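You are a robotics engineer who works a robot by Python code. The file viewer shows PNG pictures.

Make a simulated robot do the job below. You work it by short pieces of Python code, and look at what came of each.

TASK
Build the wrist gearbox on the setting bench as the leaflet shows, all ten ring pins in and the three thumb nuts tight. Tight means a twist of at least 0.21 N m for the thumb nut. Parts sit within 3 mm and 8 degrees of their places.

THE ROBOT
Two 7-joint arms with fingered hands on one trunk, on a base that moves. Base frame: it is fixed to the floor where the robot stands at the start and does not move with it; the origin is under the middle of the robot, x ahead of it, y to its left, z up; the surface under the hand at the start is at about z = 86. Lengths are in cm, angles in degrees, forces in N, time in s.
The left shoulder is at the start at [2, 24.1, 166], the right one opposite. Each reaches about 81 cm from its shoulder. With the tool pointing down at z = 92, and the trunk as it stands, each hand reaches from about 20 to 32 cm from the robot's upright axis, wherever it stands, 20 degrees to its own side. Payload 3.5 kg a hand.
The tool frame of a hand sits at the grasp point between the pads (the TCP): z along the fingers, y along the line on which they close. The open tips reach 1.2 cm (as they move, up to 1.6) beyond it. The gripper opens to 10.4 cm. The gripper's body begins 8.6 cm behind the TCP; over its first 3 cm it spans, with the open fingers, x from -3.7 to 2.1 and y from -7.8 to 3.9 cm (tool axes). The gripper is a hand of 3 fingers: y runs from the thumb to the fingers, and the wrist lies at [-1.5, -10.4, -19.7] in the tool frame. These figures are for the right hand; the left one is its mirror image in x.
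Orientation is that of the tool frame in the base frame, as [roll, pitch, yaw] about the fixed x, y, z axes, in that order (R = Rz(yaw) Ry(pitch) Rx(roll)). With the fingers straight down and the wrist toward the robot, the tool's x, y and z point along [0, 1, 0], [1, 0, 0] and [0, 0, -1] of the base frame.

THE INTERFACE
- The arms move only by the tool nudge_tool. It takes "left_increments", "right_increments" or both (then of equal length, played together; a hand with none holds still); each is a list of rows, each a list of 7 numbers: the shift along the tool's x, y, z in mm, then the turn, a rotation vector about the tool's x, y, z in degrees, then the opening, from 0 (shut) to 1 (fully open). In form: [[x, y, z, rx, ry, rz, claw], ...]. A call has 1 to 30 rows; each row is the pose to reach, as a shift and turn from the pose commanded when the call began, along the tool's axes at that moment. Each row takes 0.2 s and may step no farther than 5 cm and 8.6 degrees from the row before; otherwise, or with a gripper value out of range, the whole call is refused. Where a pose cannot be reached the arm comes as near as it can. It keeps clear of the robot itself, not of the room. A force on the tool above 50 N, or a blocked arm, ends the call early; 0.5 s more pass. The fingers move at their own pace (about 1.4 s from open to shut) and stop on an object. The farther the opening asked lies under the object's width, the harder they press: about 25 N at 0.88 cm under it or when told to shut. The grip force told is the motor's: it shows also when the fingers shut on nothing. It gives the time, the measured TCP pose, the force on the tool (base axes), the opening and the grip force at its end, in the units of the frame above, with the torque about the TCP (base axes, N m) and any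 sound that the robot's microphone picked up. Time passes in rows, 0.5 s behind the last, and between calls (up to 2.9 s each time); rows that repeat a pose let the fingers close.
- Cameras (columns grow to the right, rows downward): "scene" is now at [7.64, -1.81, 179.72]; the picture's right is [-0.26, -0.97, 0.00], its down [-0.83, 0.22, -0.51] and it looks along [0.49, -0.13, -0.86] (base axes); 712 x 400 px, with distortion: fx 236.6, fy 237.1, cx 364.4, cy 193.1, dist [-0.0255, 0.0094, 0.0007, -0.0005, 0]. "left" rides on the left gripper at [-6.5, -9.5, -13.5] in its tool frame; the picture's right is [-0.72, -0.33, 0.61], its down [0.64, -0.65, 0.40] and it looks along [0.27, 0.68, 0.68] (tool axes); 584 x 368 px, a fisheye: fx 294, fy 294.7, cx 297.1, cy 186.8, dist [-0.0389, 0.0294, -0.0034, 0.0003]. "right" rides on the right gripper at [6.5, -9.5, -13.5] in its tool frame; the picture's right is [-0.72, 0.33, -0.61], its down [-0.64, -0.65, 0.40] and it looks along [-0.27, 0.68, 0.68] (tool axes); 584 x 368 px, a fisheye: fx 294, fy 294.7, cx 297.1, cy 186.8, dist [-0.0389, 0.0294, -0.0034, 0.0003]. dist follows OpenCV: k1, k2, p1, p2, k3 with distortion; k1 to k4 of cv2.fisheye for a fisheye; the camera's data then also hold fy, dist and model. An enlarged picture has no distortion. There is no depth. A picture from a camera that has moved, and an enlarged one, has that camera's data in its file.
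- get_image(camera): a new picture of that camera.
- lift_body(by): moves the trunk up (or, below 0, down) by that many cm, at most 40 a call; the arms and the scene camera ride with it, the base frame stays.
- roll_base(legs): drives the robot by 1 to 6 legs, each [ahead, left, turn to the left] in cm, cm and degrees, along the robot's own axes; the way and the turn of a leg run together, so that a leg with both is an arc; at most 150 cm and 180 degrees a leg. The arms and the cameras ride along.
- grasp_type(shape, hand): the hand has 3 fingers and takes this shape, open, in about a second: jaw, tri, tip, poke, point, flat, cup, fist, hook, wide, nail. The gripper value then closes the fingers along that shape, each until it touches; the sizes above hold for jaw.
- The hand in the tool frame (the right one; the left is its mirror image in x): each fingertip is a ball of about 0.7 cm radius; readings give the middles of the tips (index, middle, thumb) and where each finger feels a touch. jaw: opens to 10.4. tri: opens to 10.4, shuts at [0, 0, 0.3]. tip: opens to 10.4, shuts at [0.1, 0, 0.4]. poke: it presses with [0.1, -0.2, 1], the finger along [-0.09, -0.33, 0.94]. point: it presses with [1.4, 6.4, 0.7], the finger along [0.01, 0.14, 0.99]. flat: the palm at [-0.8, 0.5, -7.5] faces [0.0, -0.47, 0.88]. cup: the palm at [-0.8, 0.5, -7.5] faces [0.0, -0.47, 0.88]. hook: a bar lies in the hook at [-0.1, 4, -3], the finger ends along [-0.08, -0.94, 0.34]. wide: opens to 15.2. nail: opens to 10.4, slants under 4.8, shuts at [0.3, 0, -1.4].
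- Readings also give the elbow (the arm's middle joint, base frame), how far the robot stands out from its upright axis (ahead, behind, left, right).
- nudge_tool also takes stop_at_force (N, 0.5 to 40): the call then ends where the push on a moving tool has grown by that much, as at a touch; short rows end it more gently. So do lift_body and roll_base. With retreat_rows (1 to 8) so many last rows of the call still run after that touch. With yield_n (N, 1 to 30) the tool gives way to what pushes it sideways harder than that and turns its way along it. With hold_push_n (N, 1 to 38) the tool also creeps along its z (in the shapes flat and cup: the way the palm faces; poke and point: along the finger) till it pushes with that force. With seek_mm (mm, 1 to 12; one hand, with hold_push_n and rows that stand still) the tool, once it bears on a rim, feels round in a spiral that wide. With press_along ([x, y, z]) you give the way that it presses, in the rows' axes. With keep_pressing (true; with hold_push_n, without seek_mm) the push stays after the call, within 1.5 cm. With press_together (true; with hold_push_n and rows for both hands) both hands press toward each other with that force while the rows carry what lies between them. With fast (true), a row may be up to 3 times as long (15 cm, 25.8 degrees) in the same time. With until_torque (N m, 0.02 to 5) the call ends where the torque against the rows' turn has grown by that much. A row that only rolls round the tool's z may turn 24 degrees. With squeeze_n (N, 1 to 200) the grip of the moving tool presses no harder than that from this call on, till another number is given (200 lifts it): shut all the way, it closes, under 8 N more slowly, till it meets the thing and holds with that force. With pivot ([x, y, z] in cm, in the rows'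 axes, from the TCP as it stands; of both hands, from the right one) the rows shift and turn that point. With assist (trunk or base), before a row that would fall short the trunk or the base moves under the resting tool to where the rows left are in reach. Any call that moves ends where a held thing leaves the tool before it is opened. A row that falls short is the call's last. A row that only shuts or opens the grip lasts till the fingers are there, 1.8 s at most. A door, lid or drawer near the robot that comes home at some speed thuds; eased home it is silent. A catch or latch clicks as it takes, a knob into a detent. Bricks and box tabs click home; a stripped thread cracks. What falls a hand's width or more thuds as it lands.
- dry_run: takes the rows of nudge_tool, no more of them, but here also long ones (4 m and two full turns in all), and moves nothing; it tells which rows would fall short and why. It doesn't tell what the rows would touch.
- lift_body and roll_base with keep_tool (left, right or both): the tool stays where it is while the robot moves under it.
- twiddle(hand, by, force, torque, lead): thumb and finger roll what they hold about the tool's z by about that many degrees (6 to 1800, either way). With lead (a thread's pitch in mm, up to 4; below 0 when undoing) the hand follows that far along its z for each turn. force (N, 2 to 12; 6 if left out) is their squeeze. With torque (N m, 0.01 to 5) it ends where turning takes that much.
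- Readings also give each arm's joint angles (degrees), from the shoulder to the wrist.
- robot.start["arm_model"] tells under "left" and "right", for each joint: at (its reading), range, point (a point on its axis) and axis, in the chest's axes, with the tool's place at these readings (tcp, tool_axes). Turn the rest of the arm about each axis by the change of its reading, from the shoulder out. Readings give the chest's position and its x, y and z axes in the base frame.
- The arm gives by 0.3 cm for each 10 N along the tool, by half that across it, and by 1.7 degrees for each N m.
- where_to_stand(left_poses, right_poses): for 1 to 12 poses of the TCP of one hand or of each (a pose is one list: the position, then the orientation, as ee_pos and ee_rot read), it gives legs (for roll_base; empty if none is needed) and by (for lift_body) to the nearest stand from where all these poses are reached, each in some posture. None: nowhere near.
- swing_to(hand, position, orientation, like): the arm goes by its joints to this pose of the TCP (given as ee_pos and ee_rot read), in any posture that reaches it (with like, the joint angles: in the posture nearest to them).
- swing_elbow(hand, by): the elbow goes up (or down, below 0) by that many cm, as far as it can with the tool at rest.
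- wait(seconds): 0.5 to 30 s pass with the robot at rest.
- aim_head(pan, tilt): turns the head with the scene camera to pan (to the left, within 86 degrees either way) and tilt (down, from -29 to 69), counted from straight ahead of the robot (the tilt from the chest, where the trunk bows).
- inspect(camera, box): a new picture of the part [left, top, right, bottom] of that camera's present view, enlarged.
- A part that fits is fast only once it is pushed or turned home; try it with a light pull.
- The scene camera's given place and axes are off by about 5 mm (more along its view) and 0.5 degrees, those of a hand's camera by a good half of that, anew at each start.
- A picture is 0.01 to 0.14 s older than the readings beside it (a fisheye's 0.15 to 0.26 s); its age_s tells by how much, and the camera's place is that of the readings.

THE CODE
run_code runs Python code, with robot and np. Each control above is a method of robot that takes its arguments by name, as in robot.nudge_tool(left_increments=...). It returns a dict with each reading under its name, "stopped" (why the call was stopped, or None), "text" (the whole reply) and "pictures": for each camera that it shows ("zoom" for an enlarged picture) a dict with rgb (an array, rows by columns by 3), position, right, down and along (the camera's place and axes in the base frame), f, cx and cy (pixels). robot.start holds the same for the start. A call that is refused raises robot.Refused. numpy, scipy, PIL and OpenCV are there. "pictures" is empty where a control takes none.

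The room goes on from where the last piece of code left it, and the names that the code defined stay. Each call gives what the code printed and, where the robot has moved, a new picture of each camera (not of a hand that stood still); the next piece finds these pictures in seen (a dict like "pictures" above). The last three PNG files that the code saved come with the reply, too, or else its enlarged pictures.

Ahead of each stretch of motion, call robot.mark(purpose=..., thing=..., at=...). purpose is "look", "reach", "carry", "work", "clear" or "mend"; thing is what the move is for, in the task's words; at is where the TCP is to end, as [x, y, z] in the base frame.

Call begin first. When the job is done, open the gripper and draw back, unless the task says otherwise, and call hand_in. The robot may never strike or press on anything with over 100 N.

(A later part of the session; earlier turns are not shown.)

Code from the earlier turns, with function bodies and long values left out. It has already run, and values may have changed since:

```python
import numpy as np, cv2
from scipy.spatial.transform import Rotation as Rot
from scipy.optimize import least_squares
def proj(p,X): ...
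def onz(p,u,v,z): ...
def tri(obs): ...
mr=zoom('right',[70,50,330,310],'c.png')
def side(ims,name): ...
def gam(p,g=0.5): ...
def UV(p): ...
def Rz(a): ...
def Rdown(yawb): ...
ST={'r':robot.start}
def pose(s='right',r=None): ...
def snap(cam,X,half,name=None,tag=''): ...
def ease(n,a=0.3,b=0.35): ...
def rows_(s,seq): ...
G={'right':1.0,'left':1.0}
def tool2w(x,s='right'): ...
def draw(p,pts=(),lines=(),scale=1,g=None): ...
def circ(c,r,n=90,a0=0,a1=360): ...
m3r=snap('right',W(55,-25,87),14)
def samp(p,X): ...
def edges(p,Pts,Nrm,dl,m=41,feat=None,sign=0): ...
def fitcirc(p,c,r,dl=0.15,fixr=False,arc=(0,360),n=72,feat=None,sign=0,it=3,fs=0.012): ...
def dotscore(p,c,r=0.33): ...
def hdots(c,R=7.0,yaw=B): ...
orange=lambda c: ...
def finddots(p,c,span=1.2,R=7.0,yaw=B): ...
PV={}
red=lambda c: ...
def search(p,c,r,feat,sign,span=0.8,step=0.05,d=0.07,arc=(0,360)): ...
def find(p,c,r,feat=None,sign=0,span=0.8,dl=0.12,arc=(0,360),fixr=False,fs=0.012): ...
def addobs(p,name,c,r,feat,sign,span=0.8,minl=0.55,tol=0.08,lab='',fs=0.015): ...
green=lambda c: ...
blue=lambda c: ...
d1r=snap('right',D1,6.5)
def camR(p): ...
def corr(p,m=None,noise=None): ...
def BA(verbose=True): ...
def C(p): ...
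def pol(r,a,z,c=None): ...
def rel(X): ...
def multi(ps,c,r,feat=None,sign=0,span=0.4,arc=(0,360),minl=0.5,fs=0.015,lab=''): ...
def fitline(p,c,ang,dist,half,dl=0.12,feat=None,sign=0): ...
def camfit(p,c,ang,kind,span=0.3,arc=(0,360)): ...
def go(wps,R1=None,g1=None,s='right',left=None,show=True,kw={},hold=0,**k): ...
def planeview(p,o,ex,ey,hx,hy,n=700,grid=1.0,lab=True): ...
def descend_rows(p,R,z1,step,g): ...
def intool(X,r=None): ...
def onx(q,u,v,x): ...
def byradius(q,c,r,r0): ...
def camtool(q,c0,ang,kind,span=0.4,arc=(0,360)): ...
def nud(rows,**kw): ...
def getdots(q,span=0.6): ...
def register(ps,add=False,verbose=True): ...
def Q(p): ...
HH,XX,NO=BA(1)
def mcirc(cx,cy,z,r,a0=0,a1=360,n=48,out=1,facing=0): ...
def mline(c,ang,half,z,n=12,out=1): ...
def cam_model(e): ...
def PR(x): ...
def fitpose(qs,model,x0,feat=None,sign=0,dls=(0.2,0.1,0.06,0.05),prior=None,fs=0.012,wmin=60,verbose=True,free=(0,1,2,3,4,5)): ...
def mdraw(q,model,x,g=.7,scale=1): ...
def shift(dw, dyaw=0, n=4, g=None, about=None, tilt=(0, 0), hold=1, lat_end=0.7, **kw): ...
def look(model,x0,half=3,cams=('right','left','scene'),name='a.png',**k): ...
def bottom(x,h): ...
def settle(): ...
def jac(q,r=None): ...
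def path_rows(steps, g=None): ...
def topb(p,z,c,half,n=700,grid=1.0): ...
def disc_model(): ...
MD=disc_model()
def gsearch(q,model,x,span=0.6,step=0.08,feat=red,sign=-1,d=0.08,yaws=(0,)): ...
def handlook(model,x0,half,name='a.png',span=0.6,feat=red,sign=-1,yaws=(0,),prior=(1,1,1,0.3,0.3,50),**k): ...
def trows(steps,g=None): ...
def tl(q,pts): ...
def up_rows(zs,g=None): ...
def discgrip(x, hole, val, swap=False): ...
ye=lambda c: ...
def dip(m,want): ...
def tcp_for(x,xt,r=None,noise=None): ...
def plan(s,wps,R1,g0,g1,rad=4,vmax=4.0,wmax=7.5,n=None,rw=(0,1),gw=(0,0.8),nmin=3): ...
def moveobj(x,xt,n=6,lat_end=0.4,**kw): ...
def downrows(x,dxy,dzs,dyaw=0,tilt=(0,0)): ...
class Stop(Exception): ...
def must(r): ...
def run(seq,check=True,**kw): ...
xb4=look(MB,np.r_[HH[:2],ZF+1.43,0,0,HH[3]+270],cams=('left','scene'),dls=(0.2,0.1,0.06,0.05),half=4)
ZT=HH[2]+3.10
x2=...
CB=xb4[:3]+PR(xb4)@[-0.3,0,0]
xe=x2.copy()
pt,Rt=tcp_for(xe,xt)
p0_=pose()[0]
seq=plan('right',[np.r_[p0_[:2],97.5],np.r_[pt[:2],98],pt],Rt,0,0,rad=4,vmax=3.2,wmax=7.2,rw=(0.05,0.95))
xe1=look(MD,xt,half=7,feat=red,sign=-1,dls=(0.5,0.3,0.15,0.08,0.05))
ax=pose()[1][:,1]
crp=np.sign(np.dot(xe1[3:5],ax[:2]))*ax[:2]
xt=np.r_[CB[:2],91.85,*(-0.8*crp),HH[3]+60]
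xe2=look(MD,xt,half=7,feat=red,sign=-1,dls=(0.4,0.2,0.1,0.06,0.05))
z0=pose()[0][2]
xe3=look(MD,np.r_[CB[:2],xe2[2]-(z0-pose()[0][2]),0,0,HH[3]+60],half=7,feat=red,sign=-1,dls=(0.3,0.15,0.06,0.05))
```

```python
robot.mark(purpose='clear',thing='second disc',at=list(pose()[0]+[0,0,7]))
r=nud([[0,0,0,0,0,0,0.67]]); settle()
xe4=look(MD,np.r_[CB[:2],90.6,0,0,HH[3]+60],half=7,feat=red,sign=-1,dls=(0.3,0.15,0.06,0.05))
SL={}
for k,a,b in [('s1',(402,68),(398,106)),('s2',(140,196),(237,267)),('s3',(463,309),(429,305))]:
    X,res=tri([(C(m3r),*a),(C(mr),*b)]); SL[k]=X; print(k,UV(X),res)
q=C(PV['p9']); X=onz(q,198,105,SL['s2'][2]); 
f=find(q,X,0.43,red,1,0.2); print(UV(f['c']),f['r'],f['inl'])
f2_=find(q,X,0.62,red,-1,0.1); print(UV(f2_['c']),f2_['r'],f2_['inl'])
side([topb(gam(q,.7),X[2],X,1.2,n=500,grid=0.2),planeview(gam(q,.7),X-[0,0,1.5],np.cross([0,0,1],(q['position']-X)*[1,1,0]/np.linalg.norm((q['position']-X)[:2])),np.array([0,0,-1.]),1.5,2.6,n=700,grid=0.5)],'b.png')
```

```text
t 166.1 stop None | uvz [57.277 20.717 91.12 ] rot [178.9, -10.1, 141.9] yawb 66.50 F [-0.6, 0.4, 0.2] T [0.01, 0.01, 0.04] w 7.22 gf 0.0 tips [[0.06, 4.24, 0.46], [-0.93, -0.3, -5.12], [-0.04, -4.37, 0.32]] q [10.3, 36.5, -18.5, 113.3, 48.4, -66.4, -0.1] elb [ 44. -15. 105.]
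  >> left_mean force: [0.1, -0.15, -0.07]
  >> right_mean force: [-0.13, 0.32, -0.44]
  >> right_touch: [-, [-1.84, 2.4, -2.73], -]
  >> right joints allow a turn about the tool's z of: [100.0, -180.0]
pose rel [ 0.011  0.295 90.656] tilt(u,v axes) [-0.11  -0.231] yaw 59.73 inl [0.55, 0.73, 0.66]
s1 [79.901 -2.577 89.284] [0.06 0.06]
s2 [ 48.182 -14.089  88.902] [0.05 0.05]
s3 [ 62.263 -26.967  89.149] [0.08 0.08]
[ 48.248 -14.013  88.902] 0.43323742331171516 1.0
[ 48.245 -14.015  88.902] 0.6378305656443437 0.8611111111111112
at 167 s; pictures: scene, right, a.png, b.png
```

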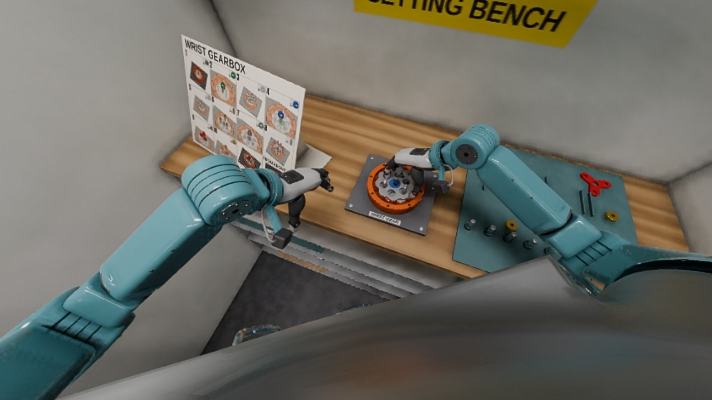

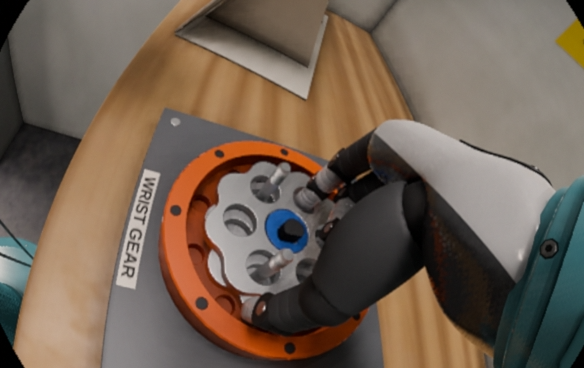

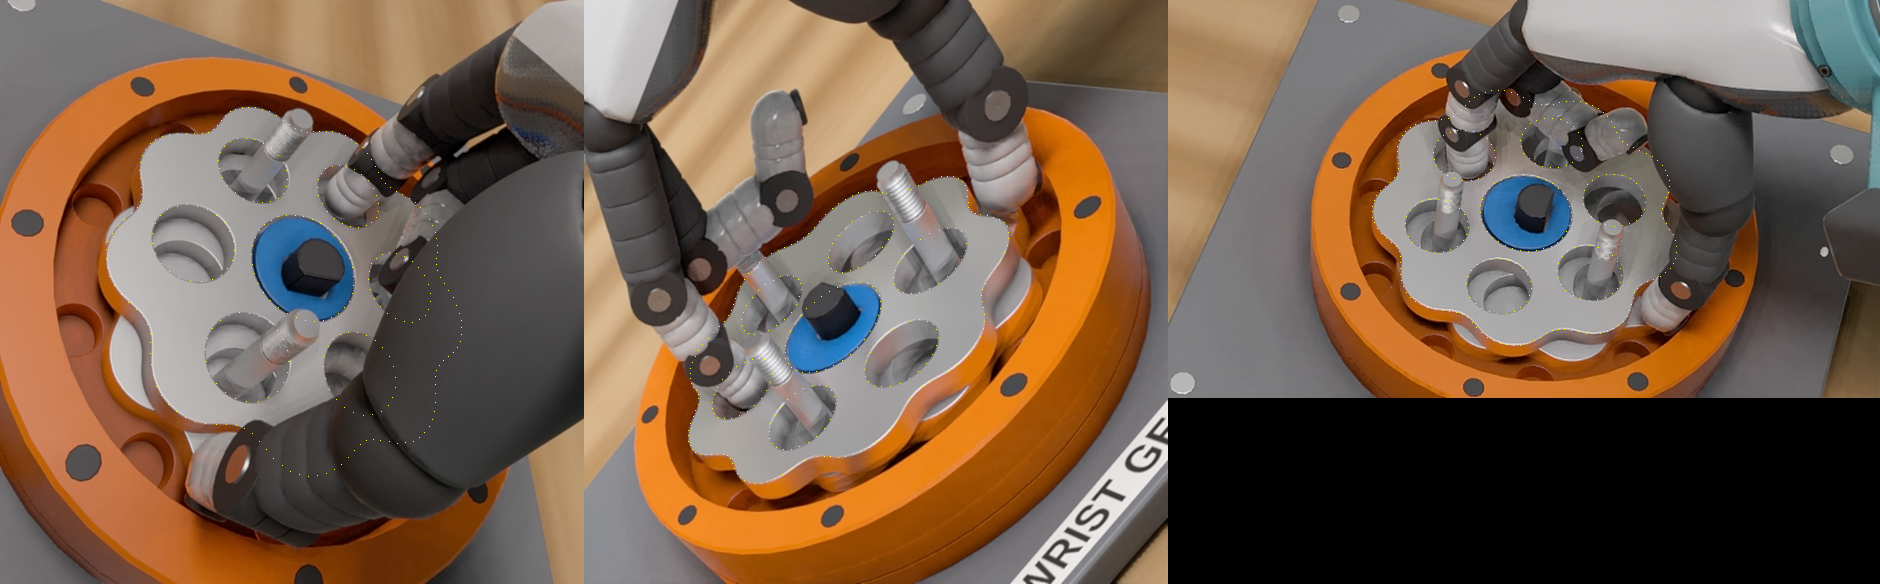

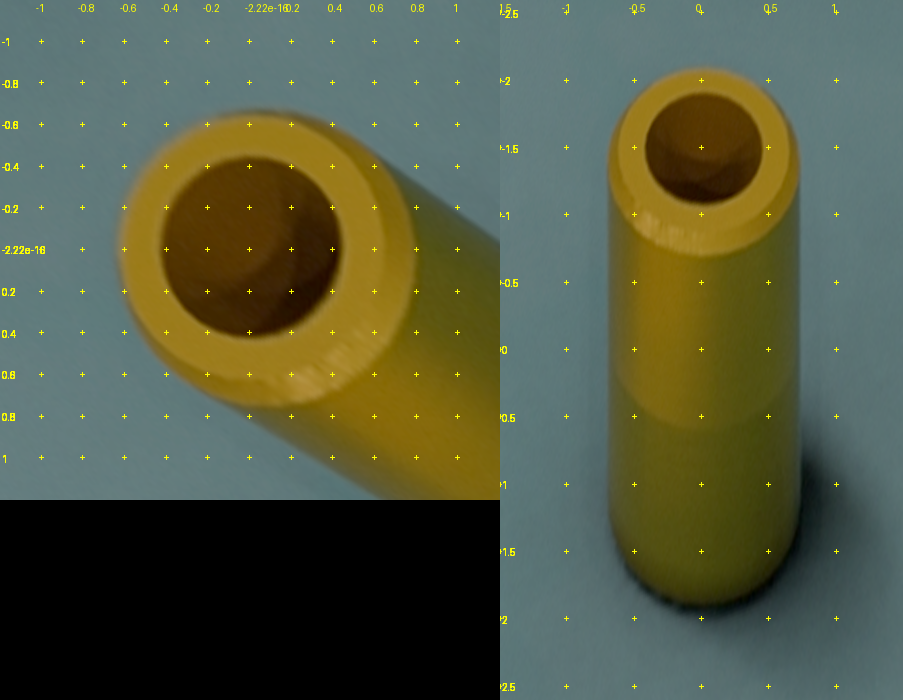

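```python
register(snap('scene',pol(0,0,HH[2]),8.5),verbose=False)
sA=Q(snap('scene',SL['s1']-[0,0,1],3.5))
o=[]
for q in (sA,C(d1r)):
    f=find(q,np.r_[SL['s1'][:2],89.45],0.42,red,1,0.6); print(UV(f['c']),f['r'],f['inl']); o.append((q,*proj(q,f['c'])[0]))
X,res=tri(o); print(UV(X),res); SL['s1']=X
robot.mark(purpose='reach',thing='first sleeve',at=list(X-[0,0,0.4]))
p0_=pose()[0]; tgt=X+[0,0,2.6]
seq=plan('right',[np.r_[p0_[:2],97],np.r_[tgt[:2],97],tgt],Rdown(60),G['right'],0.26,rad=3,vmax=3.0,rw=(0.12,0.8),gw=(0.15,0.8))
must(run(seq)); settle()
q=corr(snap('right',X-[0,0,1],3.5)); f=find(q,X,0.42,red,1,0.6); print(UV(f['c']),f['r'],f['inl'],intool(f['c']))
draw(q,lines=[circ(f['c'],f['r'],40)],g=.7).save('a.png')
```

```text
[80.111 -2.245 89.45 ] 0.35909415045485643 0.6666666666666666
[79.651 -2.848 89.45 ] 0.4125996290444021 0.9444444444444444
[80.427 -2.35  89.126] [0.02 0.02]
t 170.7 stop None | uvz [80.705 -2.177 91.8  ] rot [-179.6, 0.2, 135.9] yawb 60.50 F [0.0, -1.0, 0.9] T [0.01, -0.02, 0.02] w 2.72 gf 0.2 tips [[0.03, 2.03, 0.32], [-0.88, -0.4, -4.69], [-0.05, -2.08, 0.33]] q [21.1, 51.9, -2.2, 67.6, 75.5, -64.7, -47.3] elb [ 50. -19. 113.]
  >> right joints allow a turn about the tool's z of: [170.0, -40.0]
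[80.084 -2.458 89.126] 0.44101360798336425 1.0 [ 0.39  -0.539  2.686]
at 171 s; pictures: scene, right, a.png
```

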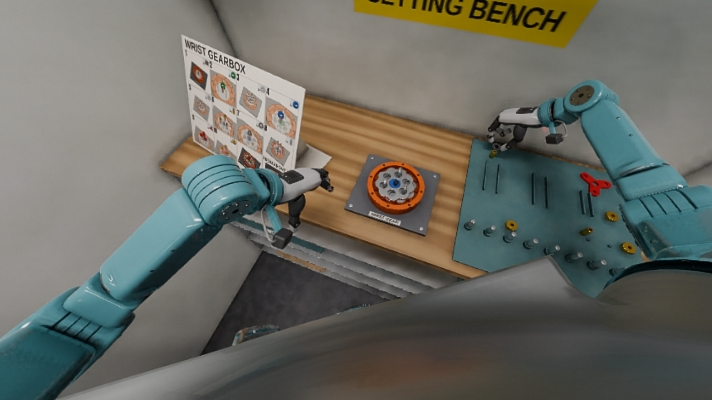

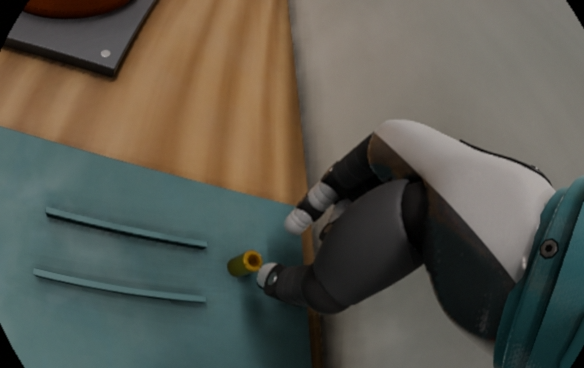

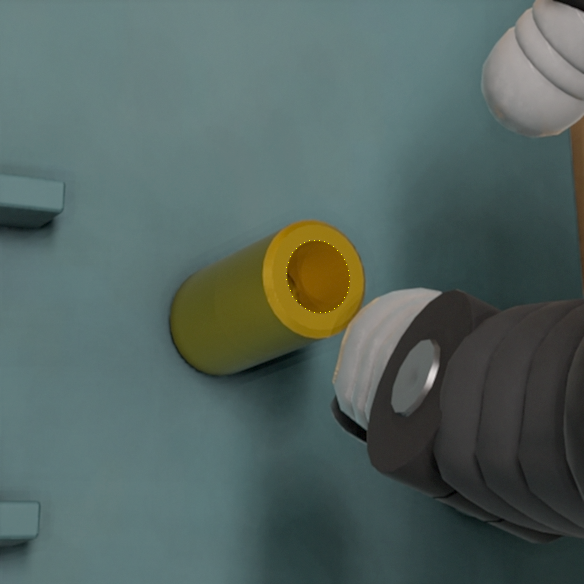

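```python
def cyl_model(qs_q,x,r,z0,z1,n=14):
    # silhouette lines for one view, in the part frame
    R=PR(x); v=R.T@(qs_q['position']-x[:3]); a=np.arctan2(v[1],v[0]); dh=np.hypot(v[0],v[1]); b=np.arccos(r/dh); out=[]
    for s in (1,-1):
        nn=np.array([np.cos(a+s*b),np.sin(a+s*b),0]); zs=np.linspace(z0,z1,n)
        out.append(dict(P=r*nn+np.outer(zs,[0,0,1]),N=np.tile(nn,(n,1)),T=np.tile([0,0,1.],(n,1)),facing=0))
    return out
def fitcyl(qs,rings,sil,x0,dls=(0.25,0.12,0.06,0.05),prior=(2,2,2,10,10),fs=0.012,wmin=40,feat=None,sign=0,verbose=True):
    x=np.array(x0,float); xs=x.copy()
    for dl in dls:
        R=PR(x); data=[]
        for q in qs:
            ms=[dict(m,T=np.cross([0,0,1.],m['N'])) for m in rings]+cyl_model(q,x,*sil)
            P=np.concatenate([m['P'] for m in ms]); N=np.concatenate([m['N'] for m in ms]); T=np.concatenate([m['T'] for m in ms]); Fc=np.concatenate([np.full(len(m['P']),m['facing']) for m in ms])
            Pw=P@R.T+x[:3]; Nw=N@R.T; vh=q['position']-Pw; vh[:,2]=0; vh/=np.linalg.norm(vh,axis=1,keepdims=True)
            vis=(Fc==0)|(Fc*(vh*Nw).sum(1)>0.3)
            E,w,good=edges(q,Pw,Nw,dl,m=31,feat=feat,sign=sign); ok=vis&good&(w>wmin)
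            if ok.sum()<4: continue
            nn=np.cross(E[ok]-q['position'],T[ok]@R.T); nn/=np.linalg.norm(nn,axis=1,keepdims=True); data.append((P[ok],nn,q['position'],vis.sum()))
        def f(y,split=False):
            R=PR(np.r_[y,0]); o=[((D[0]@R.T+y[:3]-D[2])*D[1]).sum(1) for D in data]
            return o if split else np.concatenate(o+[(y-xs[:5])/np.array(prior)*fs*0.7])
        s=least_squares(f,x[:5],loss='cauchy',f_scale=max(fs,dl/4)); s=least_squares(f,s.x,loss='cauchy',f_scale=fs); x[:5]=s.x
    q_=[round(float((np.abs(a)<2*fs).sum()/D[3]),2) for a,D in zip(f(x[:5],True),data)]
    if verbose: print('cyl rel',rel(x[:3])[:3],'uv',UV(x[:3]),'tilt',(Rz(-HH[3])@[x[3],x[4],0])[:2],'inl',q_)
    ST['inl']=q_
    return x
def cdraw(q,rings,sil,x,g=.7,scale=1): return mdraw(q,list(rings)+cyl_model(q,x,*sil),x,g,scale)
register(snap('scene',pol(0,0,HH[2]),8.5),verbose=False); sA=Q(snap('scene',X-[0,0,1],3))
fs_=find(sA,np.r_[f['c'][:2],89.4],0.42,red,1,0.7); print(UV(fs_['c']),fs_['r'],fs_['inl'])
Xt,res=tri([(q,*proj(q,f['c'])[0]),(sA,*proj(sA,fs_['c'])[0])]); print(UV(Xt),res)
for z in (89.2,89.4,89.6):
    c=onz(q,*proj(q,f['c'])[0],z); ff=find(q,c,0.43,red,1,0.1); az=np.degrees(np.arctan2(*(q['position']-c)[[1,0]]))
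    fb=find(q,np.r_[c[:2],86.95],0.69,None,0,0.3,arc=(az-80,az+80),fixr=True)
    w=[edges(q,m['P']+c,m['N'],0.15)[0]-c for m in cyl_model(q,np.r_[c,0,0,0],0.7,-0.6,-2.0)]
    print(z,'bore',ff['r'],'base-top',fb['c']-c,fb['inl'],'R',[np.median(np.hypot(e[:,0],e[:,1])) for e in w])
draw(sA,lines=[circ(fs_['c'],.42,30)],g=.7).save('a.png')
```

```text
[79.804 -2.794 89.4  ] 0.4247593949965272 1.0
[79.674 -2.668 89.647] [0.11 0.11]
89.2 bore 0.43900443399100186 base-top [-0.226 -0.053 -2.25 ] 1.0 R [np.float64(0.7211737633689692), np.float64(0.7047284511645304)]
89.4 bore 0.43357679205882893 base-top [-0.099 -0.03  -2.45 ] 1.0 R [np.float64(0.7122608649807057), np.float64(0.695118232156199)]
89.6 bore 0.4281512810736317 base-top [ 0.028 -0.007 -2.65 ] 1.0 R [np.float64(0.703091506906184), np.float64(0.6864794137209391)]
at 171 s; pictures: a.png
```

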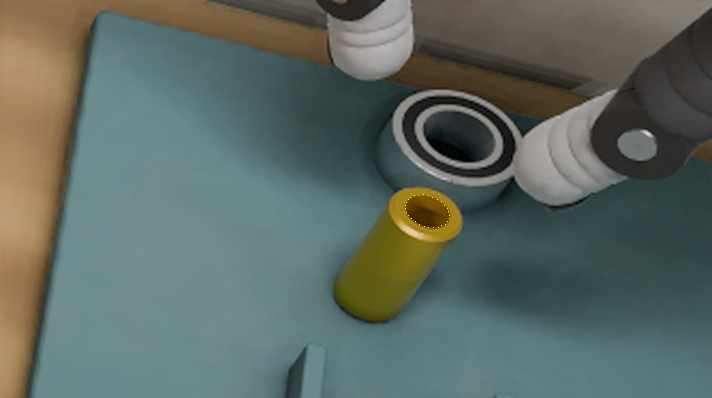

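```python
SR=[mcirc(0,0,0,0.43,n=36,out=-1),mcirc(0,0,-2.6,0.693,n=40,facing=1),mcirc(0,0,-0.09,0.695,n=40,facing=-1)]; SS=(0.695,-0.35,-2.45)
def cylhand(X,rings,sil,r0,sgn,span=0.7,name='a.png',prior=(2,2,0.06,0.3,0.3),tilt=(0,0),half=3.2):
    q=corr(snap('right',np.array(X)-[0,0,1.2],half)); f=find(q,X,r0,red,sgn,span)
    x=fitcyl([q],rings,sil,np.r_[f['c'],tilt,0],prior=prior,dls=(0.12,0.06,0.05)); print('  first inl %.2f'%f['inl'],'in tool',intool(x[:3]))
    if name: cdraw(q,rings,sil,x).save(name)
    ST['f_inl']=f['inl']; return x
xs_=cylhand(np.r_[onz(q,*proj(q,f['c'])[0],89.56)],SR,SS,0.43,1,name=None)
def approach(X,want,yaw=None,g=None,n=8,guard=3):
    p0,R0_=pose(); R1=R0_ if yaw is None else Rdown(yaw); tgt=X-R1@np.array(want); rv=Rot.from_matrix(R1@R0_.T).as_rotvec(); seq=[]
    g1=G['right'] if g is None else g
    for f in ease(n,0.25,0.4):
        fl=min(1,f/0.35); seq.append((np.r_[p0[:2]+(tgt-p0)[:2]*fl,p0[2]+(tgt[2]-p0[2])*f],Rot.from_rotvec(rv*fl).as_matrix()@R0_,G['right']+(g1-G['right'])*fl))
    return nud(rows_('right',seq),stop_at_force=guard)
must(approach(xs_[:3],[0.04,-0.03,-0.35],yaw=60)); settle()
xs_=cylhand(xs_[:3],SR,SS,0.43,1,span=0.4)
```

```text
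cyl rel [ 22.219 -24.27   89.574] uv [79.82  -2.576 89.574] tilt [-0.208 -0.134] inl [0.97]
  first inl 1.00 in tool [ 0.561 -0.775  2.24 ]
t 173.1 stop None | uvz [79.761 -2.599 89.16 ] rot [179.7, 0.1, 135.4] yawb 60.00 F [0.2, 0.7, -0.8] T [0.0, 0.03, -0.02] w 2.72 gf 0.1 tips [[0.03, 2.03, 0.32], [-0.88, -0.4, -4.69], [-0.05, -2.08, 0.33]] q [17.6, 50.4, -1.0, 66.9, 76.1, -61.4, -49.5] elb [ 49. -19. 112.]
  >> right joints allow a turn about the tool's z of: [170.0, -40.0]
cyl rel [ 22.133 -24.242  89.709] uv [79.733 -2.548 89.709] tilt [-0.128 -0.227] inl [0.94]
  first inl 1.00 in tool [ 0.034  0.033 -0.539]
at 174 s; pictures: scene, right, a.png
```

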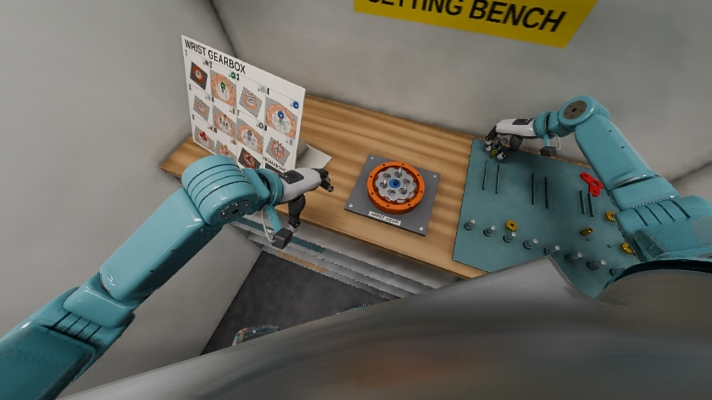

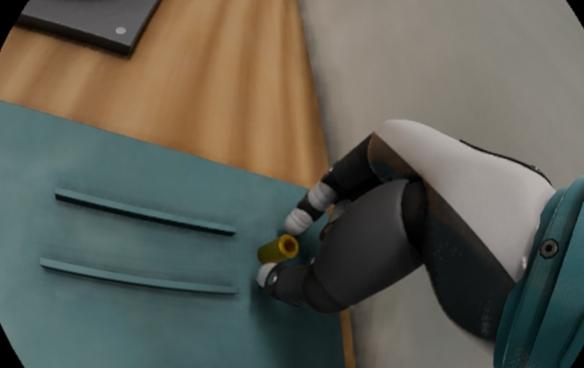

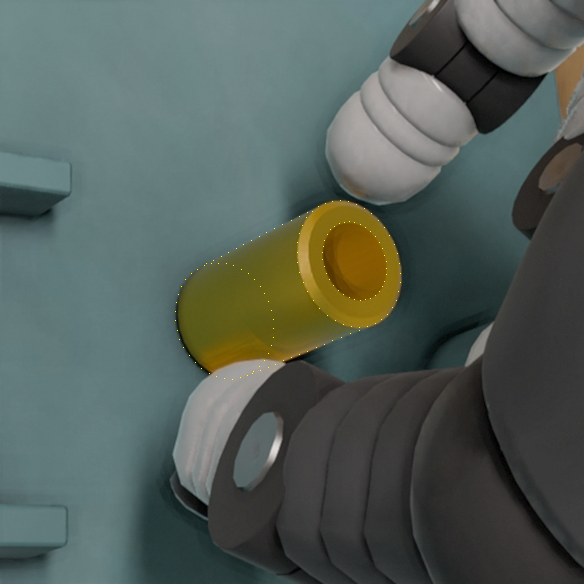

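```python
def lookc(rings,sil,x0,cams=('right','left','scene'),half=3.0,name='a.png',first=None,**k):
    qs=[]
    for c in cams:
        try:
            register(snap(c,pol(0,0,HH[2]),8.5),verbose=False); qs.append(Q(snap(c,x0[:3]-[0,0,1.4],half)))
        except robot.Refused as e: print(c,e)
    x0=np.array(x0,float)
    if first is not None and cams[0]=='right':
        f=find(qs[0],x0[:3],first[0],red,first[1],0.6)
        if f and f['inl']>0.6: x0[:3]=f['c']
    x=fitcyl(qs,rings,sil,x0,**k)
    side([cdraw(q,rings,sil,x) for q in qs],name); ST['qs']=qs
    return x
def carry_to(hin,top,yaw,zc=99.0,vmax=3.6):
    R1=Rdown(yaw); tgt=top-R1@hin; p0_=pose()[0]
    seq=plan('right',[np.r_[p0_[:2],zc],np.r_[tgt[:2],zc],tgt],R1,0,0,rad=4,vmax=vmax,rw=(0.15,0.9))
    must(run(seq)); settle()
    return tool2w(hin)
STUD={a:pol(3.1,a,ZT)+Rz(HH[3])@[0.02,0,0] for a in (0,120,240)}
hin=intool(xs_[:3]); hin[:2]=[0.04,-0.05]
r=must(nud([[0,0,0,0,0,0,0.0]],squeeze_n=8))
assert r['right_finger_force']>3 and r['right_width']>0.6
robot.mark(purpose='carry',thing='first sleeve',at=list(STUD[0]-[0,0,1.7]))
X=carry_to(hin,STUD[0]+[0,0,2.7+1.2],60,zc=98.5)
xs1=lookc(SR,SS,np.r_[X,0,0,0],first=(0.43,1)); print(rel(bottom(xs1,2.7))-rel(STUD[0]))
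```

```text
t 175.1 stop None | uvz [79.761 -2.599 89.17 ] rot [179.7, 0.1, 135.4] yawb 60.00 F [0.4, -0.5, 0.4] T [0.0, 0.01, -0.01] w 0.89 gf 7.6 tips [[0.08, 0.99, 0.46], [-0.94, -0.44, -5.26], [0.0, -1.31, 0.33]] q [17.5, 50.4, -1.0, 66.9, 76.1, -61.4, -49.5] elb [ 49. -19. 112.]
  >> left_mean force: [0.09, -0.1, 0.08]
  >> right_mean force: [0.06, 0.11, 0.21]
  >> right_touch: [[0.1, 0.61, 0.41], -, [0.0, -0.73, 0.29]]
  >> right joints allow a turn about the tool's z of: [170.0, -40.0]
t 178.5 stop None | uvz [60.843 21.666 97.06 ] rot [-179.7, 0.0, 135.3] yawb 59.90 F [0.1, 0.7, 0.0] T [-0.01, 0.03, 0.02] w 0.88 gf 8.4 tips [[0.08, 0.99, 0.46], [-0.84, -0.29, -5.92], [0.0, -1.31, 0.33]] q [21.6, 36.8, -23.0, 118.8, 37.1, -79.0, 12.5] elb [ 48. -13. 107.]
  >> right_touch: [[0.12, 0.61, 0.36], -, [0.02, -0.77, 0.32]]
  >> right joints allow a turn about the tool's z of: [90.0, -200.0]
cyl rel [ 3.285 -0.168 97.515] uv [60.864 21.509 97.515] tilt [-2.218  4.694] inl [0.58, 0.45, 0.48]
[-0.056 -0.272  1.234 -0.044 -5.08 ]
at 179 s; pictures: scene, right, a.png
```

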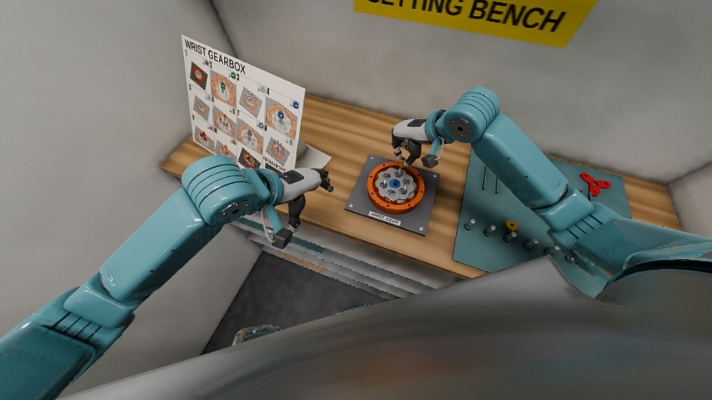

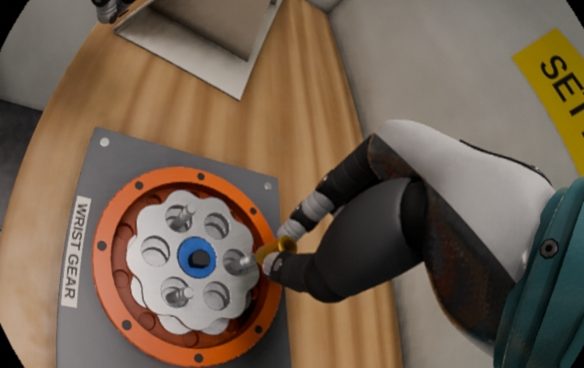

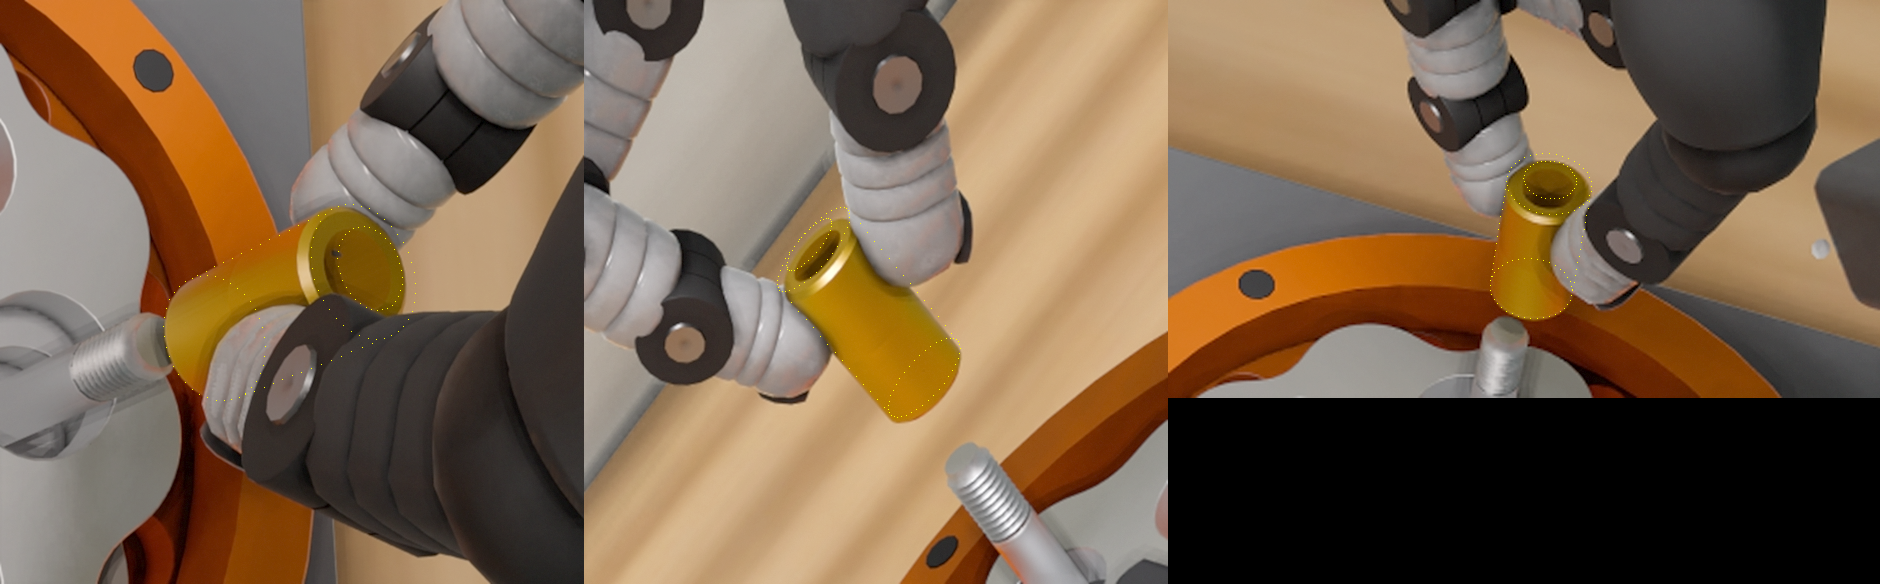

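```python
qs=ST['qs']; o=[]
for q in qs:
    f=find(q,xs1[:3]-[0,0,0.2],0.43,red,1,0.45); print(rel(f['c']),f['r'],f['inl']); o.append((q,*proj(q,f['c'])[0]))
Xt,res=tri(o); print(rel(Xt),res)
for L in (2.45,2.55,2.65):
    SRt=[mcirc(0,0,0,0.43,n=36,out=-1),mcirc(0,0,-L+0.1,0.693,n=40,facing=1),mcirc(0,0,-0.09,0.695,n=40,facing=-1)]
    x=fitcyl(qs,SRt,(0.695,-0.35,-2.2),np.r_[Xt,0,0,0],dls=(0.15,0.1,0.06,0.05))
x=fitcyl(qs,[SR[0],SR[2]],(0.695,-0.35,-2.2),np.r_[Xt,0,0,0],dls=(0.15,0.1,0.06,0.05))
side([cdraw(q,SR,SS,x) for q in qs],'a.png')
```

```text
[ 3.07  -0.15  97.315  3.074 -2.804] 0.41452215603983855 0.6111111111111112
[ 3.32  -0.178 97.315  3.325 -3.063] 0.415147894727591 0.8888888888888888
[ 3.272 -0.163 97.315  3.276 -2.859] 0.41838468050768424 0.9861111111111112
[ 3.125 -0.149 97.386  3.128 -2.734] [0.09 0.04 0.07]
cyl rel [ 3.241 -0.154 97.352] uv [60.82  21.524 97.352] tilt [-1.887  2.252] inl [0.71, 0.74, 0.68]
cyl rel [ 3.248 -0.156 97.342] uv [60.826 21.521 97.342] tilt [-2.485  3.317] inl [0.7, 0.68, 0.9]
cyl rel [ 3.237 -0.154 97.355] uv [60.816 21.523 97.355] tilt [-2.034  1.543] inl [0.75, 0.83, 0.89]
cyl rel [ 3.238 -0.154 97.355] uv [60.817 21.524 97.355] tilt [-1.902  2.051] inl [0.74, 0.78, 0.79]
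at 179 s; pictures: a.png
```

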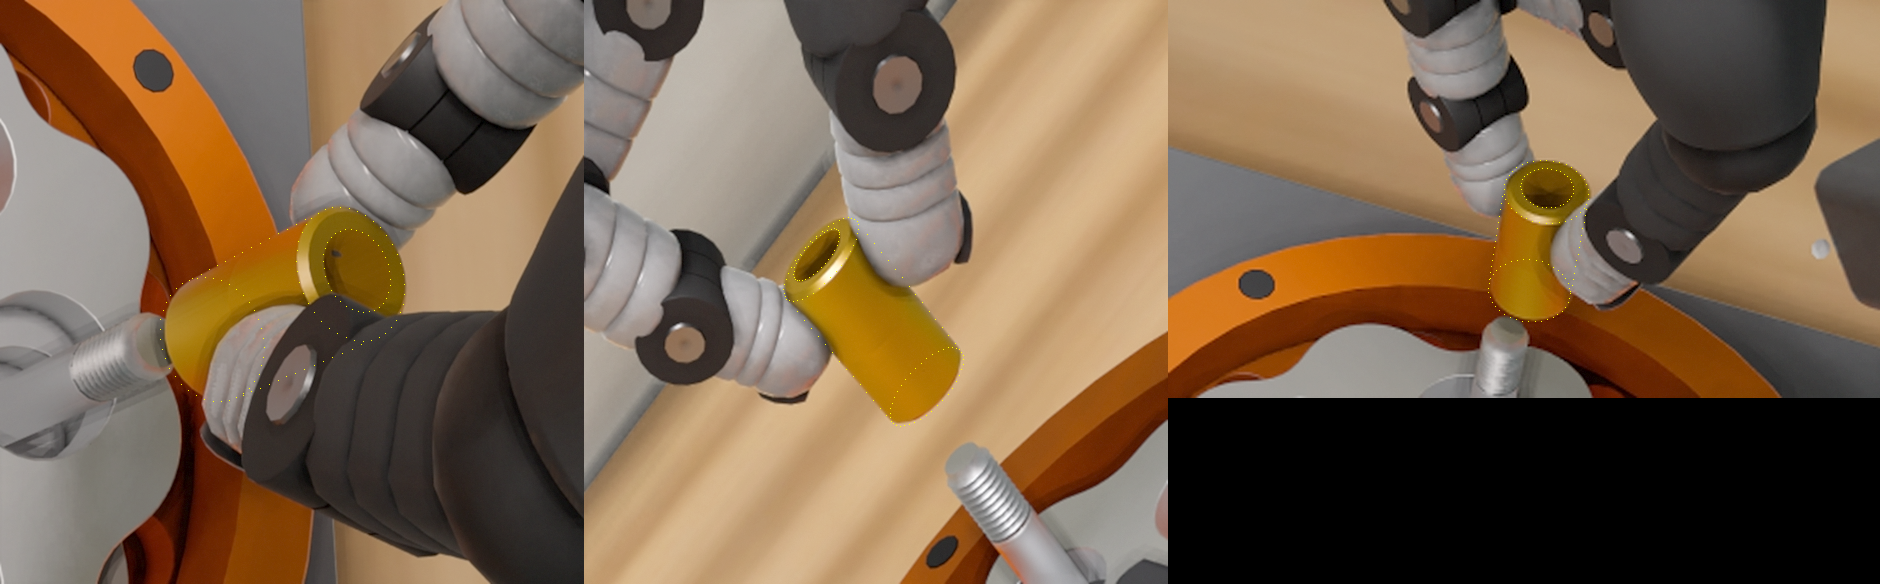

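```python
LS=2.66
SR=[mcirc(0,0,0,0.43,n=36,out=-1),mcirc(0,0,-LS+0.1,0.693,n=40,facing=1),mcirc(0,0,-0.09,0.695,n=40,facing=-1)]; SS=(0.695,-0.35,-2.35)
def lookc(rings,sil,x0,cams=('right','left','scene'),half=3.0,name='a.png',first=None,dzs=(0,-0.15,-0.3,0.15),mid=1.4,**k):
    qs=[]
    for c in cams:
        try:
            register(snap(c,pol(0,0,HH[2]),8.5),verbose=False); qs.append(Q(snap(c,x0[:3]-[0,0,mid],half)))
        except robot.Refused as e: print(c,e)
    x0=np.array(x0,float); best=(-1,None); starts=[]
    f=find(qs[0],x0[:3],first[0],red,first[1],0.5) if first is not None else None
    for dz in dzs:
        starts.append(x0+[0,0,dz,0,0,0])
        if f and f['inl']>0.6: starts.append(np.r_[onz(qs[0],*proj(qs[0],f['c'])[0],x0[2]+dz),x0[3:]])
    for s in starts:
        x=fitcyl(qs,rings,sil,s,verbose=False,dls=(0.2,0.1,0.06,0.05),**k)
        if sum(ST['inl'])>best[0]: best=(sum(ST['inl']),x)
    x=fitcyl(qs,rings,sil,best[1],dls=(0.05,),**k)
    side([cdraw(q,rings,sil,x) for q in qs],name); ST['qs']=qs
    return x
xs1=fitcyl(qs,SR,SS,x,dls=(0.06,0.05))
xt=np.r_[STUD[0]+[0,0,LS+0.28],0,0,0]
must(moveobj(xs1,xt,n=4,lat_end=0.6)); settle()
xs2=lookc(SR,SS,xt,first=(0.43,1)); print(rel(bottom(xs2,LS))-rel(STUD[0]))
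```

```text
cyl rel [ 3.237 -0.154 97.355] uv [60.816 21.523 97.355] tilt [-2.195  1.277] inl [0.69, 0.79, 0.86]
t 180.1 stop None | uvz [60.872 21.912 96.06 ] rot [177.7, 0.0, 135.3] yawb 59.90 F [0.3, 0.3, 0.1] T [-0.01, -0.04, -0.02] w 0.88 gf 7.5 tips [[0.08, 0.99, 0.46], [-0.84, -0.29, -5.92], [0.0, -1.31, 0.33]] q [18.6, 36.8, -22.6, 119.0, 35.2, -74.4, 12.0] elb [ 47. -13. 106.]
  >> right_touch: [[0.11, 0.64, 0.43], -, [-0.02, -0.79, 0.31]]
  >> right joints allow a turn about the tool's z of: [90.0, -200.0]
cyl rel [ 3.134  0.1   96.438] uv [60.713 21.778 96.438] tilt [-0.002 -0.093] inl [0.71, 0.78, 0.86]
[0.018 0.1   0.186 0.02  1.832]
at 181 s; pictures: scene, right, a.png
```

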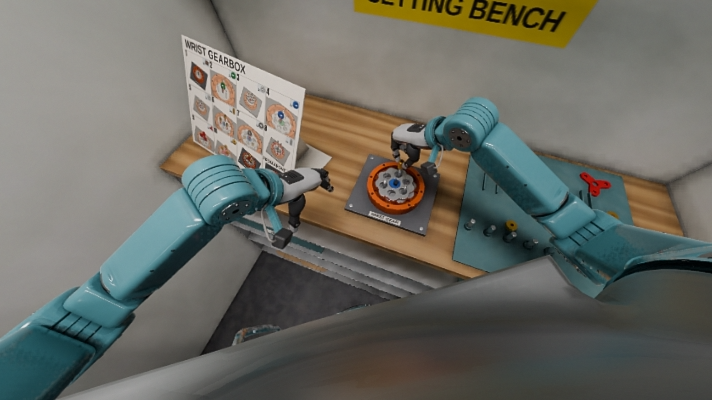

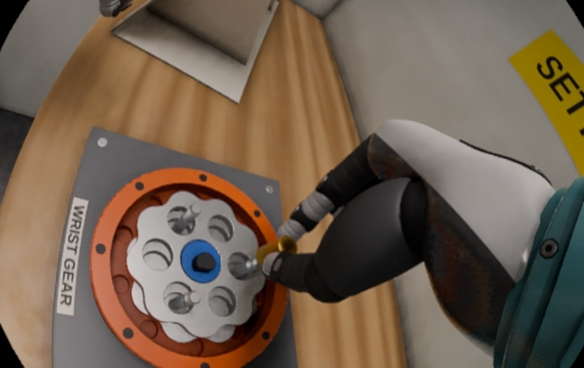

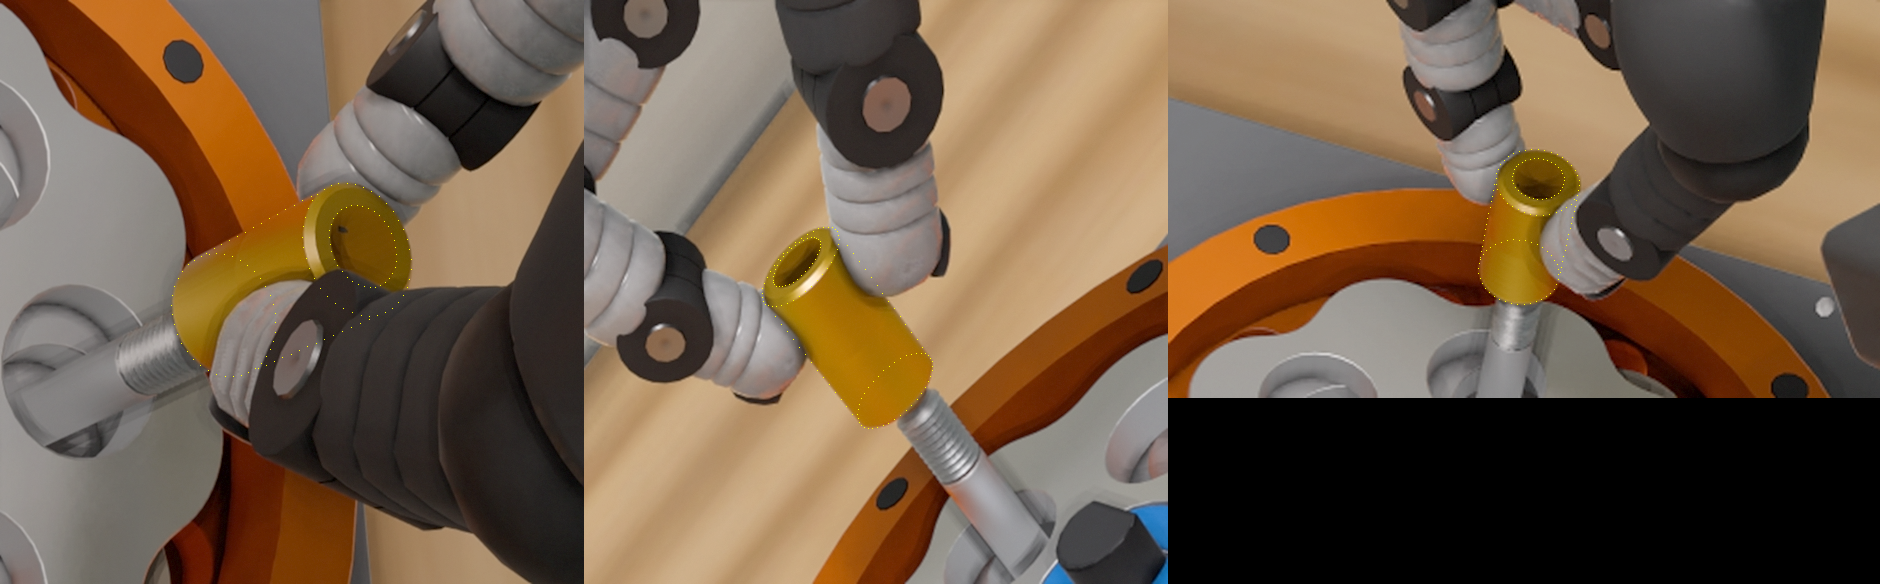

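```python
def insert(x,L,tgt,total,slow=0.55,guard=3.5,gain=1.0,tilt=(0,0)):
    zs=[0.03,0.07]; z=0.07
    while z<slow: z+=0.1; zs.append(z)
    st=0.1
    while z<total-1e-6:
        st=min(st+0.12,0.48,max(0.08,(total-z)*0.55)); z=min(total,z+st); zs.append(z)
    return nud(downrows(x,gain*(tgt[:2]-bottom(x,L)[:2]),zs,tilt=tilt),stop_at_force=guard)
z0=pose()[0][2]
r=insert(xs2,LS,STUD[0],xs2[2]-92.4); settle()
xs3=lookc(SR,SS,np.r_[STUD[0][:2],xs2[2]-(z0-pose()[0][2]),0,0,0],dzs=(0,)); print(ST['r']['right_mean force'])
```

```text
t 184.4 stop None | uvz [60.804 21.697 92.04 ] rot [177.7, 0.0, 135.3] yawb 59.90 F [-0.2, -0.7, -0.7] T [-0.01, 0.01, -0.02] w 0.88 gf 8.2 tips [[0.08, 0.99, 0.46], [-0.84, -0.29, -5.92], [0.14, -1.32, 0.3]] q [15.1, 35.9, -23.9, 114.5, 32.6, -67.6, 10.0] elb [ 45. -14. 106.]
  >> right_touch: [[0.1, 0.59, 0.35], -, [0.17, -0.9, 0.27]]
  >> right joints allow a turn about the tool's z of: [110.0, -200.0]
cyl rel [ 3.138 -0.025 92.405] uv [60.717 21.652 92.405] tilt [-0.026  0.738] inl [0.57, 0.59, 0.66]
[0.12, 0.25, -0.26]
at 185 s; pictures: scene, right, a.png
```

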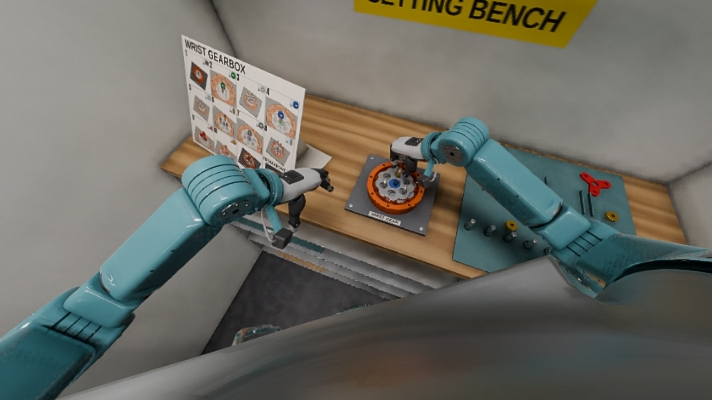

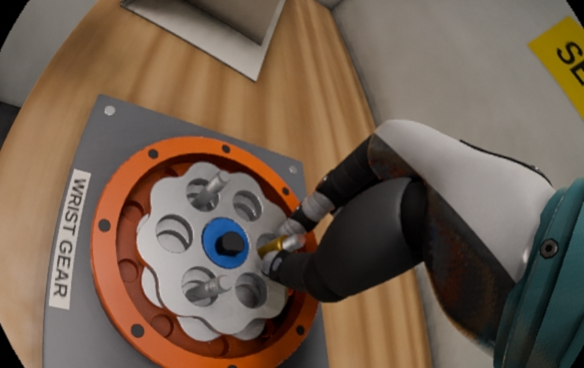

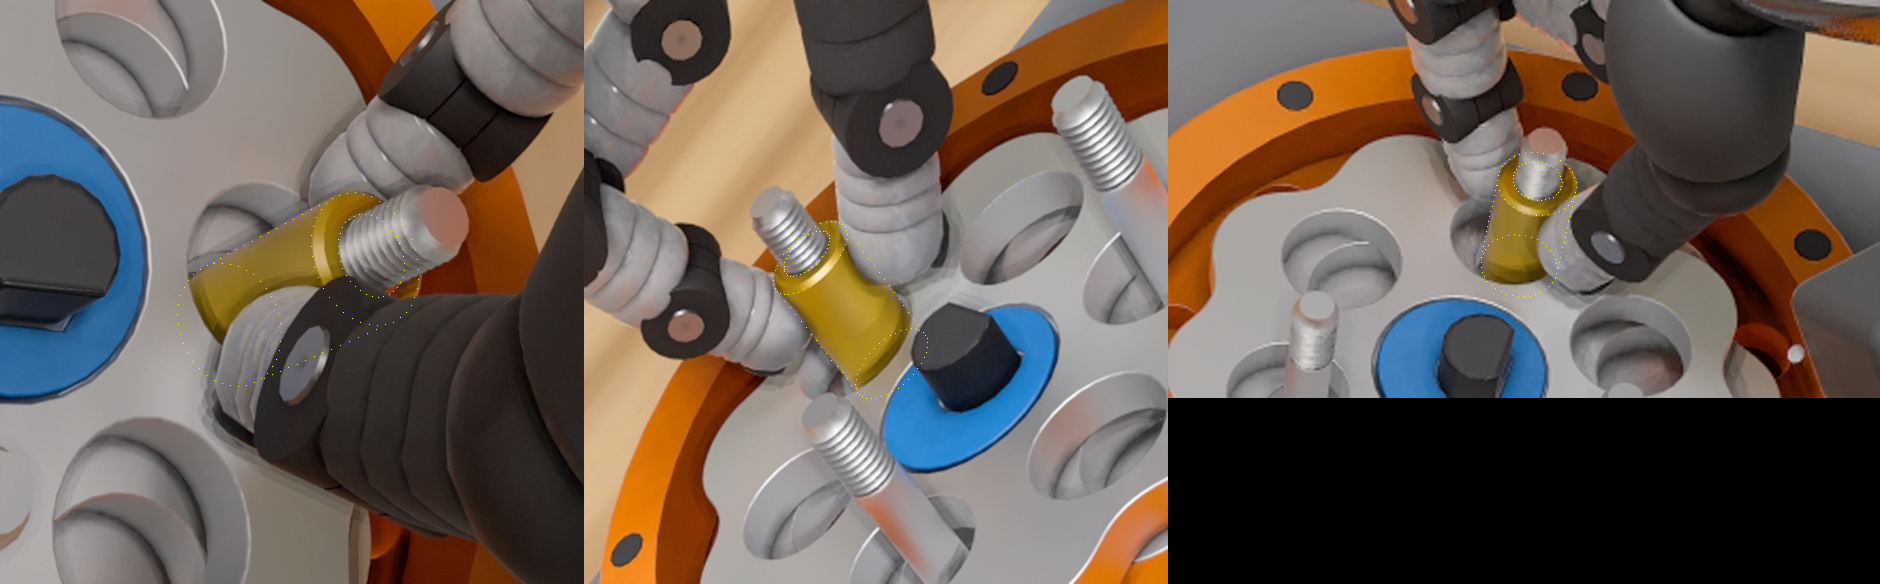

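```python
def release_and_reach(thing_prev,thing,X,yaw,g_rel=0.26,g_next=0.26,zc=97.0,hover=2.6,vmax=3.6):
    robot.mark(purpose='clear',thing=thing_prev,at=list(pose()[0]+[0,0,4]))
    r=nud([[0,0,0,0,0,0,g_rel]])
    robot.mark(purpose='reach',thing=thing,at=list(X-[0,0,0.4]))
    p0_=pose()[0]; tgt=X+[0,0,hover]
    seq=plan('right',[np.r_[p0_[:2],zc],np.r_[tgt[:2],zc],tgt],Rdown(yaw),G['right'],g_next,rad=3,vmax=vmax,rw=(0.1,0.85),gw=(0.15,0.8))
    must(run(seq)); settle()
SL['s2']=onz(C(PV['p9']),198,105,89.55); SL['s3']=onz(C(m3r),463,309,89.55); print(UV(SL['s2']),UV(SL['s3']))
release_and_reach('first sleeve','second sleeve',SL['s2'],55)
xs3=lookc(SR,SS,np.r_[STUD[0][:2],91.72,0,0,0],cams=('left','scene'),dzs=(0,0.3,0.6),name='b.png')
xs_=cylhand(SL['s2'],SR,SS,0.43,1)
```

```text
[ 47.863 -14.573  89.55 ] [ 61.698 -26.987  89.55 ]
t 186.8 stop None | uvz [60.814 21.7   92.06 ] rot [177.7, 0.0, 135.2] yawb 59.80 F [0.8, 0.3, 0.4] T [-0.01, 0.03, 0.0] w 2.37 gf 0.0 tips [[-0.05, 2.11, 0.49], [-0.95, -0.37, -4.85], [0.01, -2.13, 0.25]] q [15.1, 36.0, -23.9, 114.6, 32.6, -67.6, 10.0] elb [ 45. -14. 106.]
  >> left_mean force: [-0.22, 0.07, 0.06]
  >> right_mean force: [0.24, -0.37, -0.13]
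  >> right joints allow a turn about the tool's z of: [110.0, -200.0]
t 190.8 stop None | uvz [ 47.712 -14.564  92.29 ] rot [-179.9, 0.1, 130.8] yawb 55.40 F [-0.2, -0.1, 0.3] T [0.0, -0.01, -0.01] w 2.37 gf 0.1 tips [[-0.05, 2.11, 0.49], [-0.8, -0.44, -4.74], [0.01, -2.13, 0.25]] q [-51.6, 10.9, 55.8, 129.6, 77.3, -71.0, -54.8] elb [ 15. -24. 112.]
  >> right joints allow a turn about the tool's z of: [40.0, -210.0]
cyl rel [ 3.143 -0.009 91.652] uv [60.722 21.668 91.652] tilt [-0.093 -1.517] inl [0.69, 0.64]
cyl rel [ -9.579 -36.201  89.572] uv [ 48.032 -14.535  89.572] tilt [-0.437  0.476] inl [0.9]
  first inl 1.00 in tool [-0.25   0.199  2.729]
at 191 s; pictures: scene, right, b.png, a.png
```

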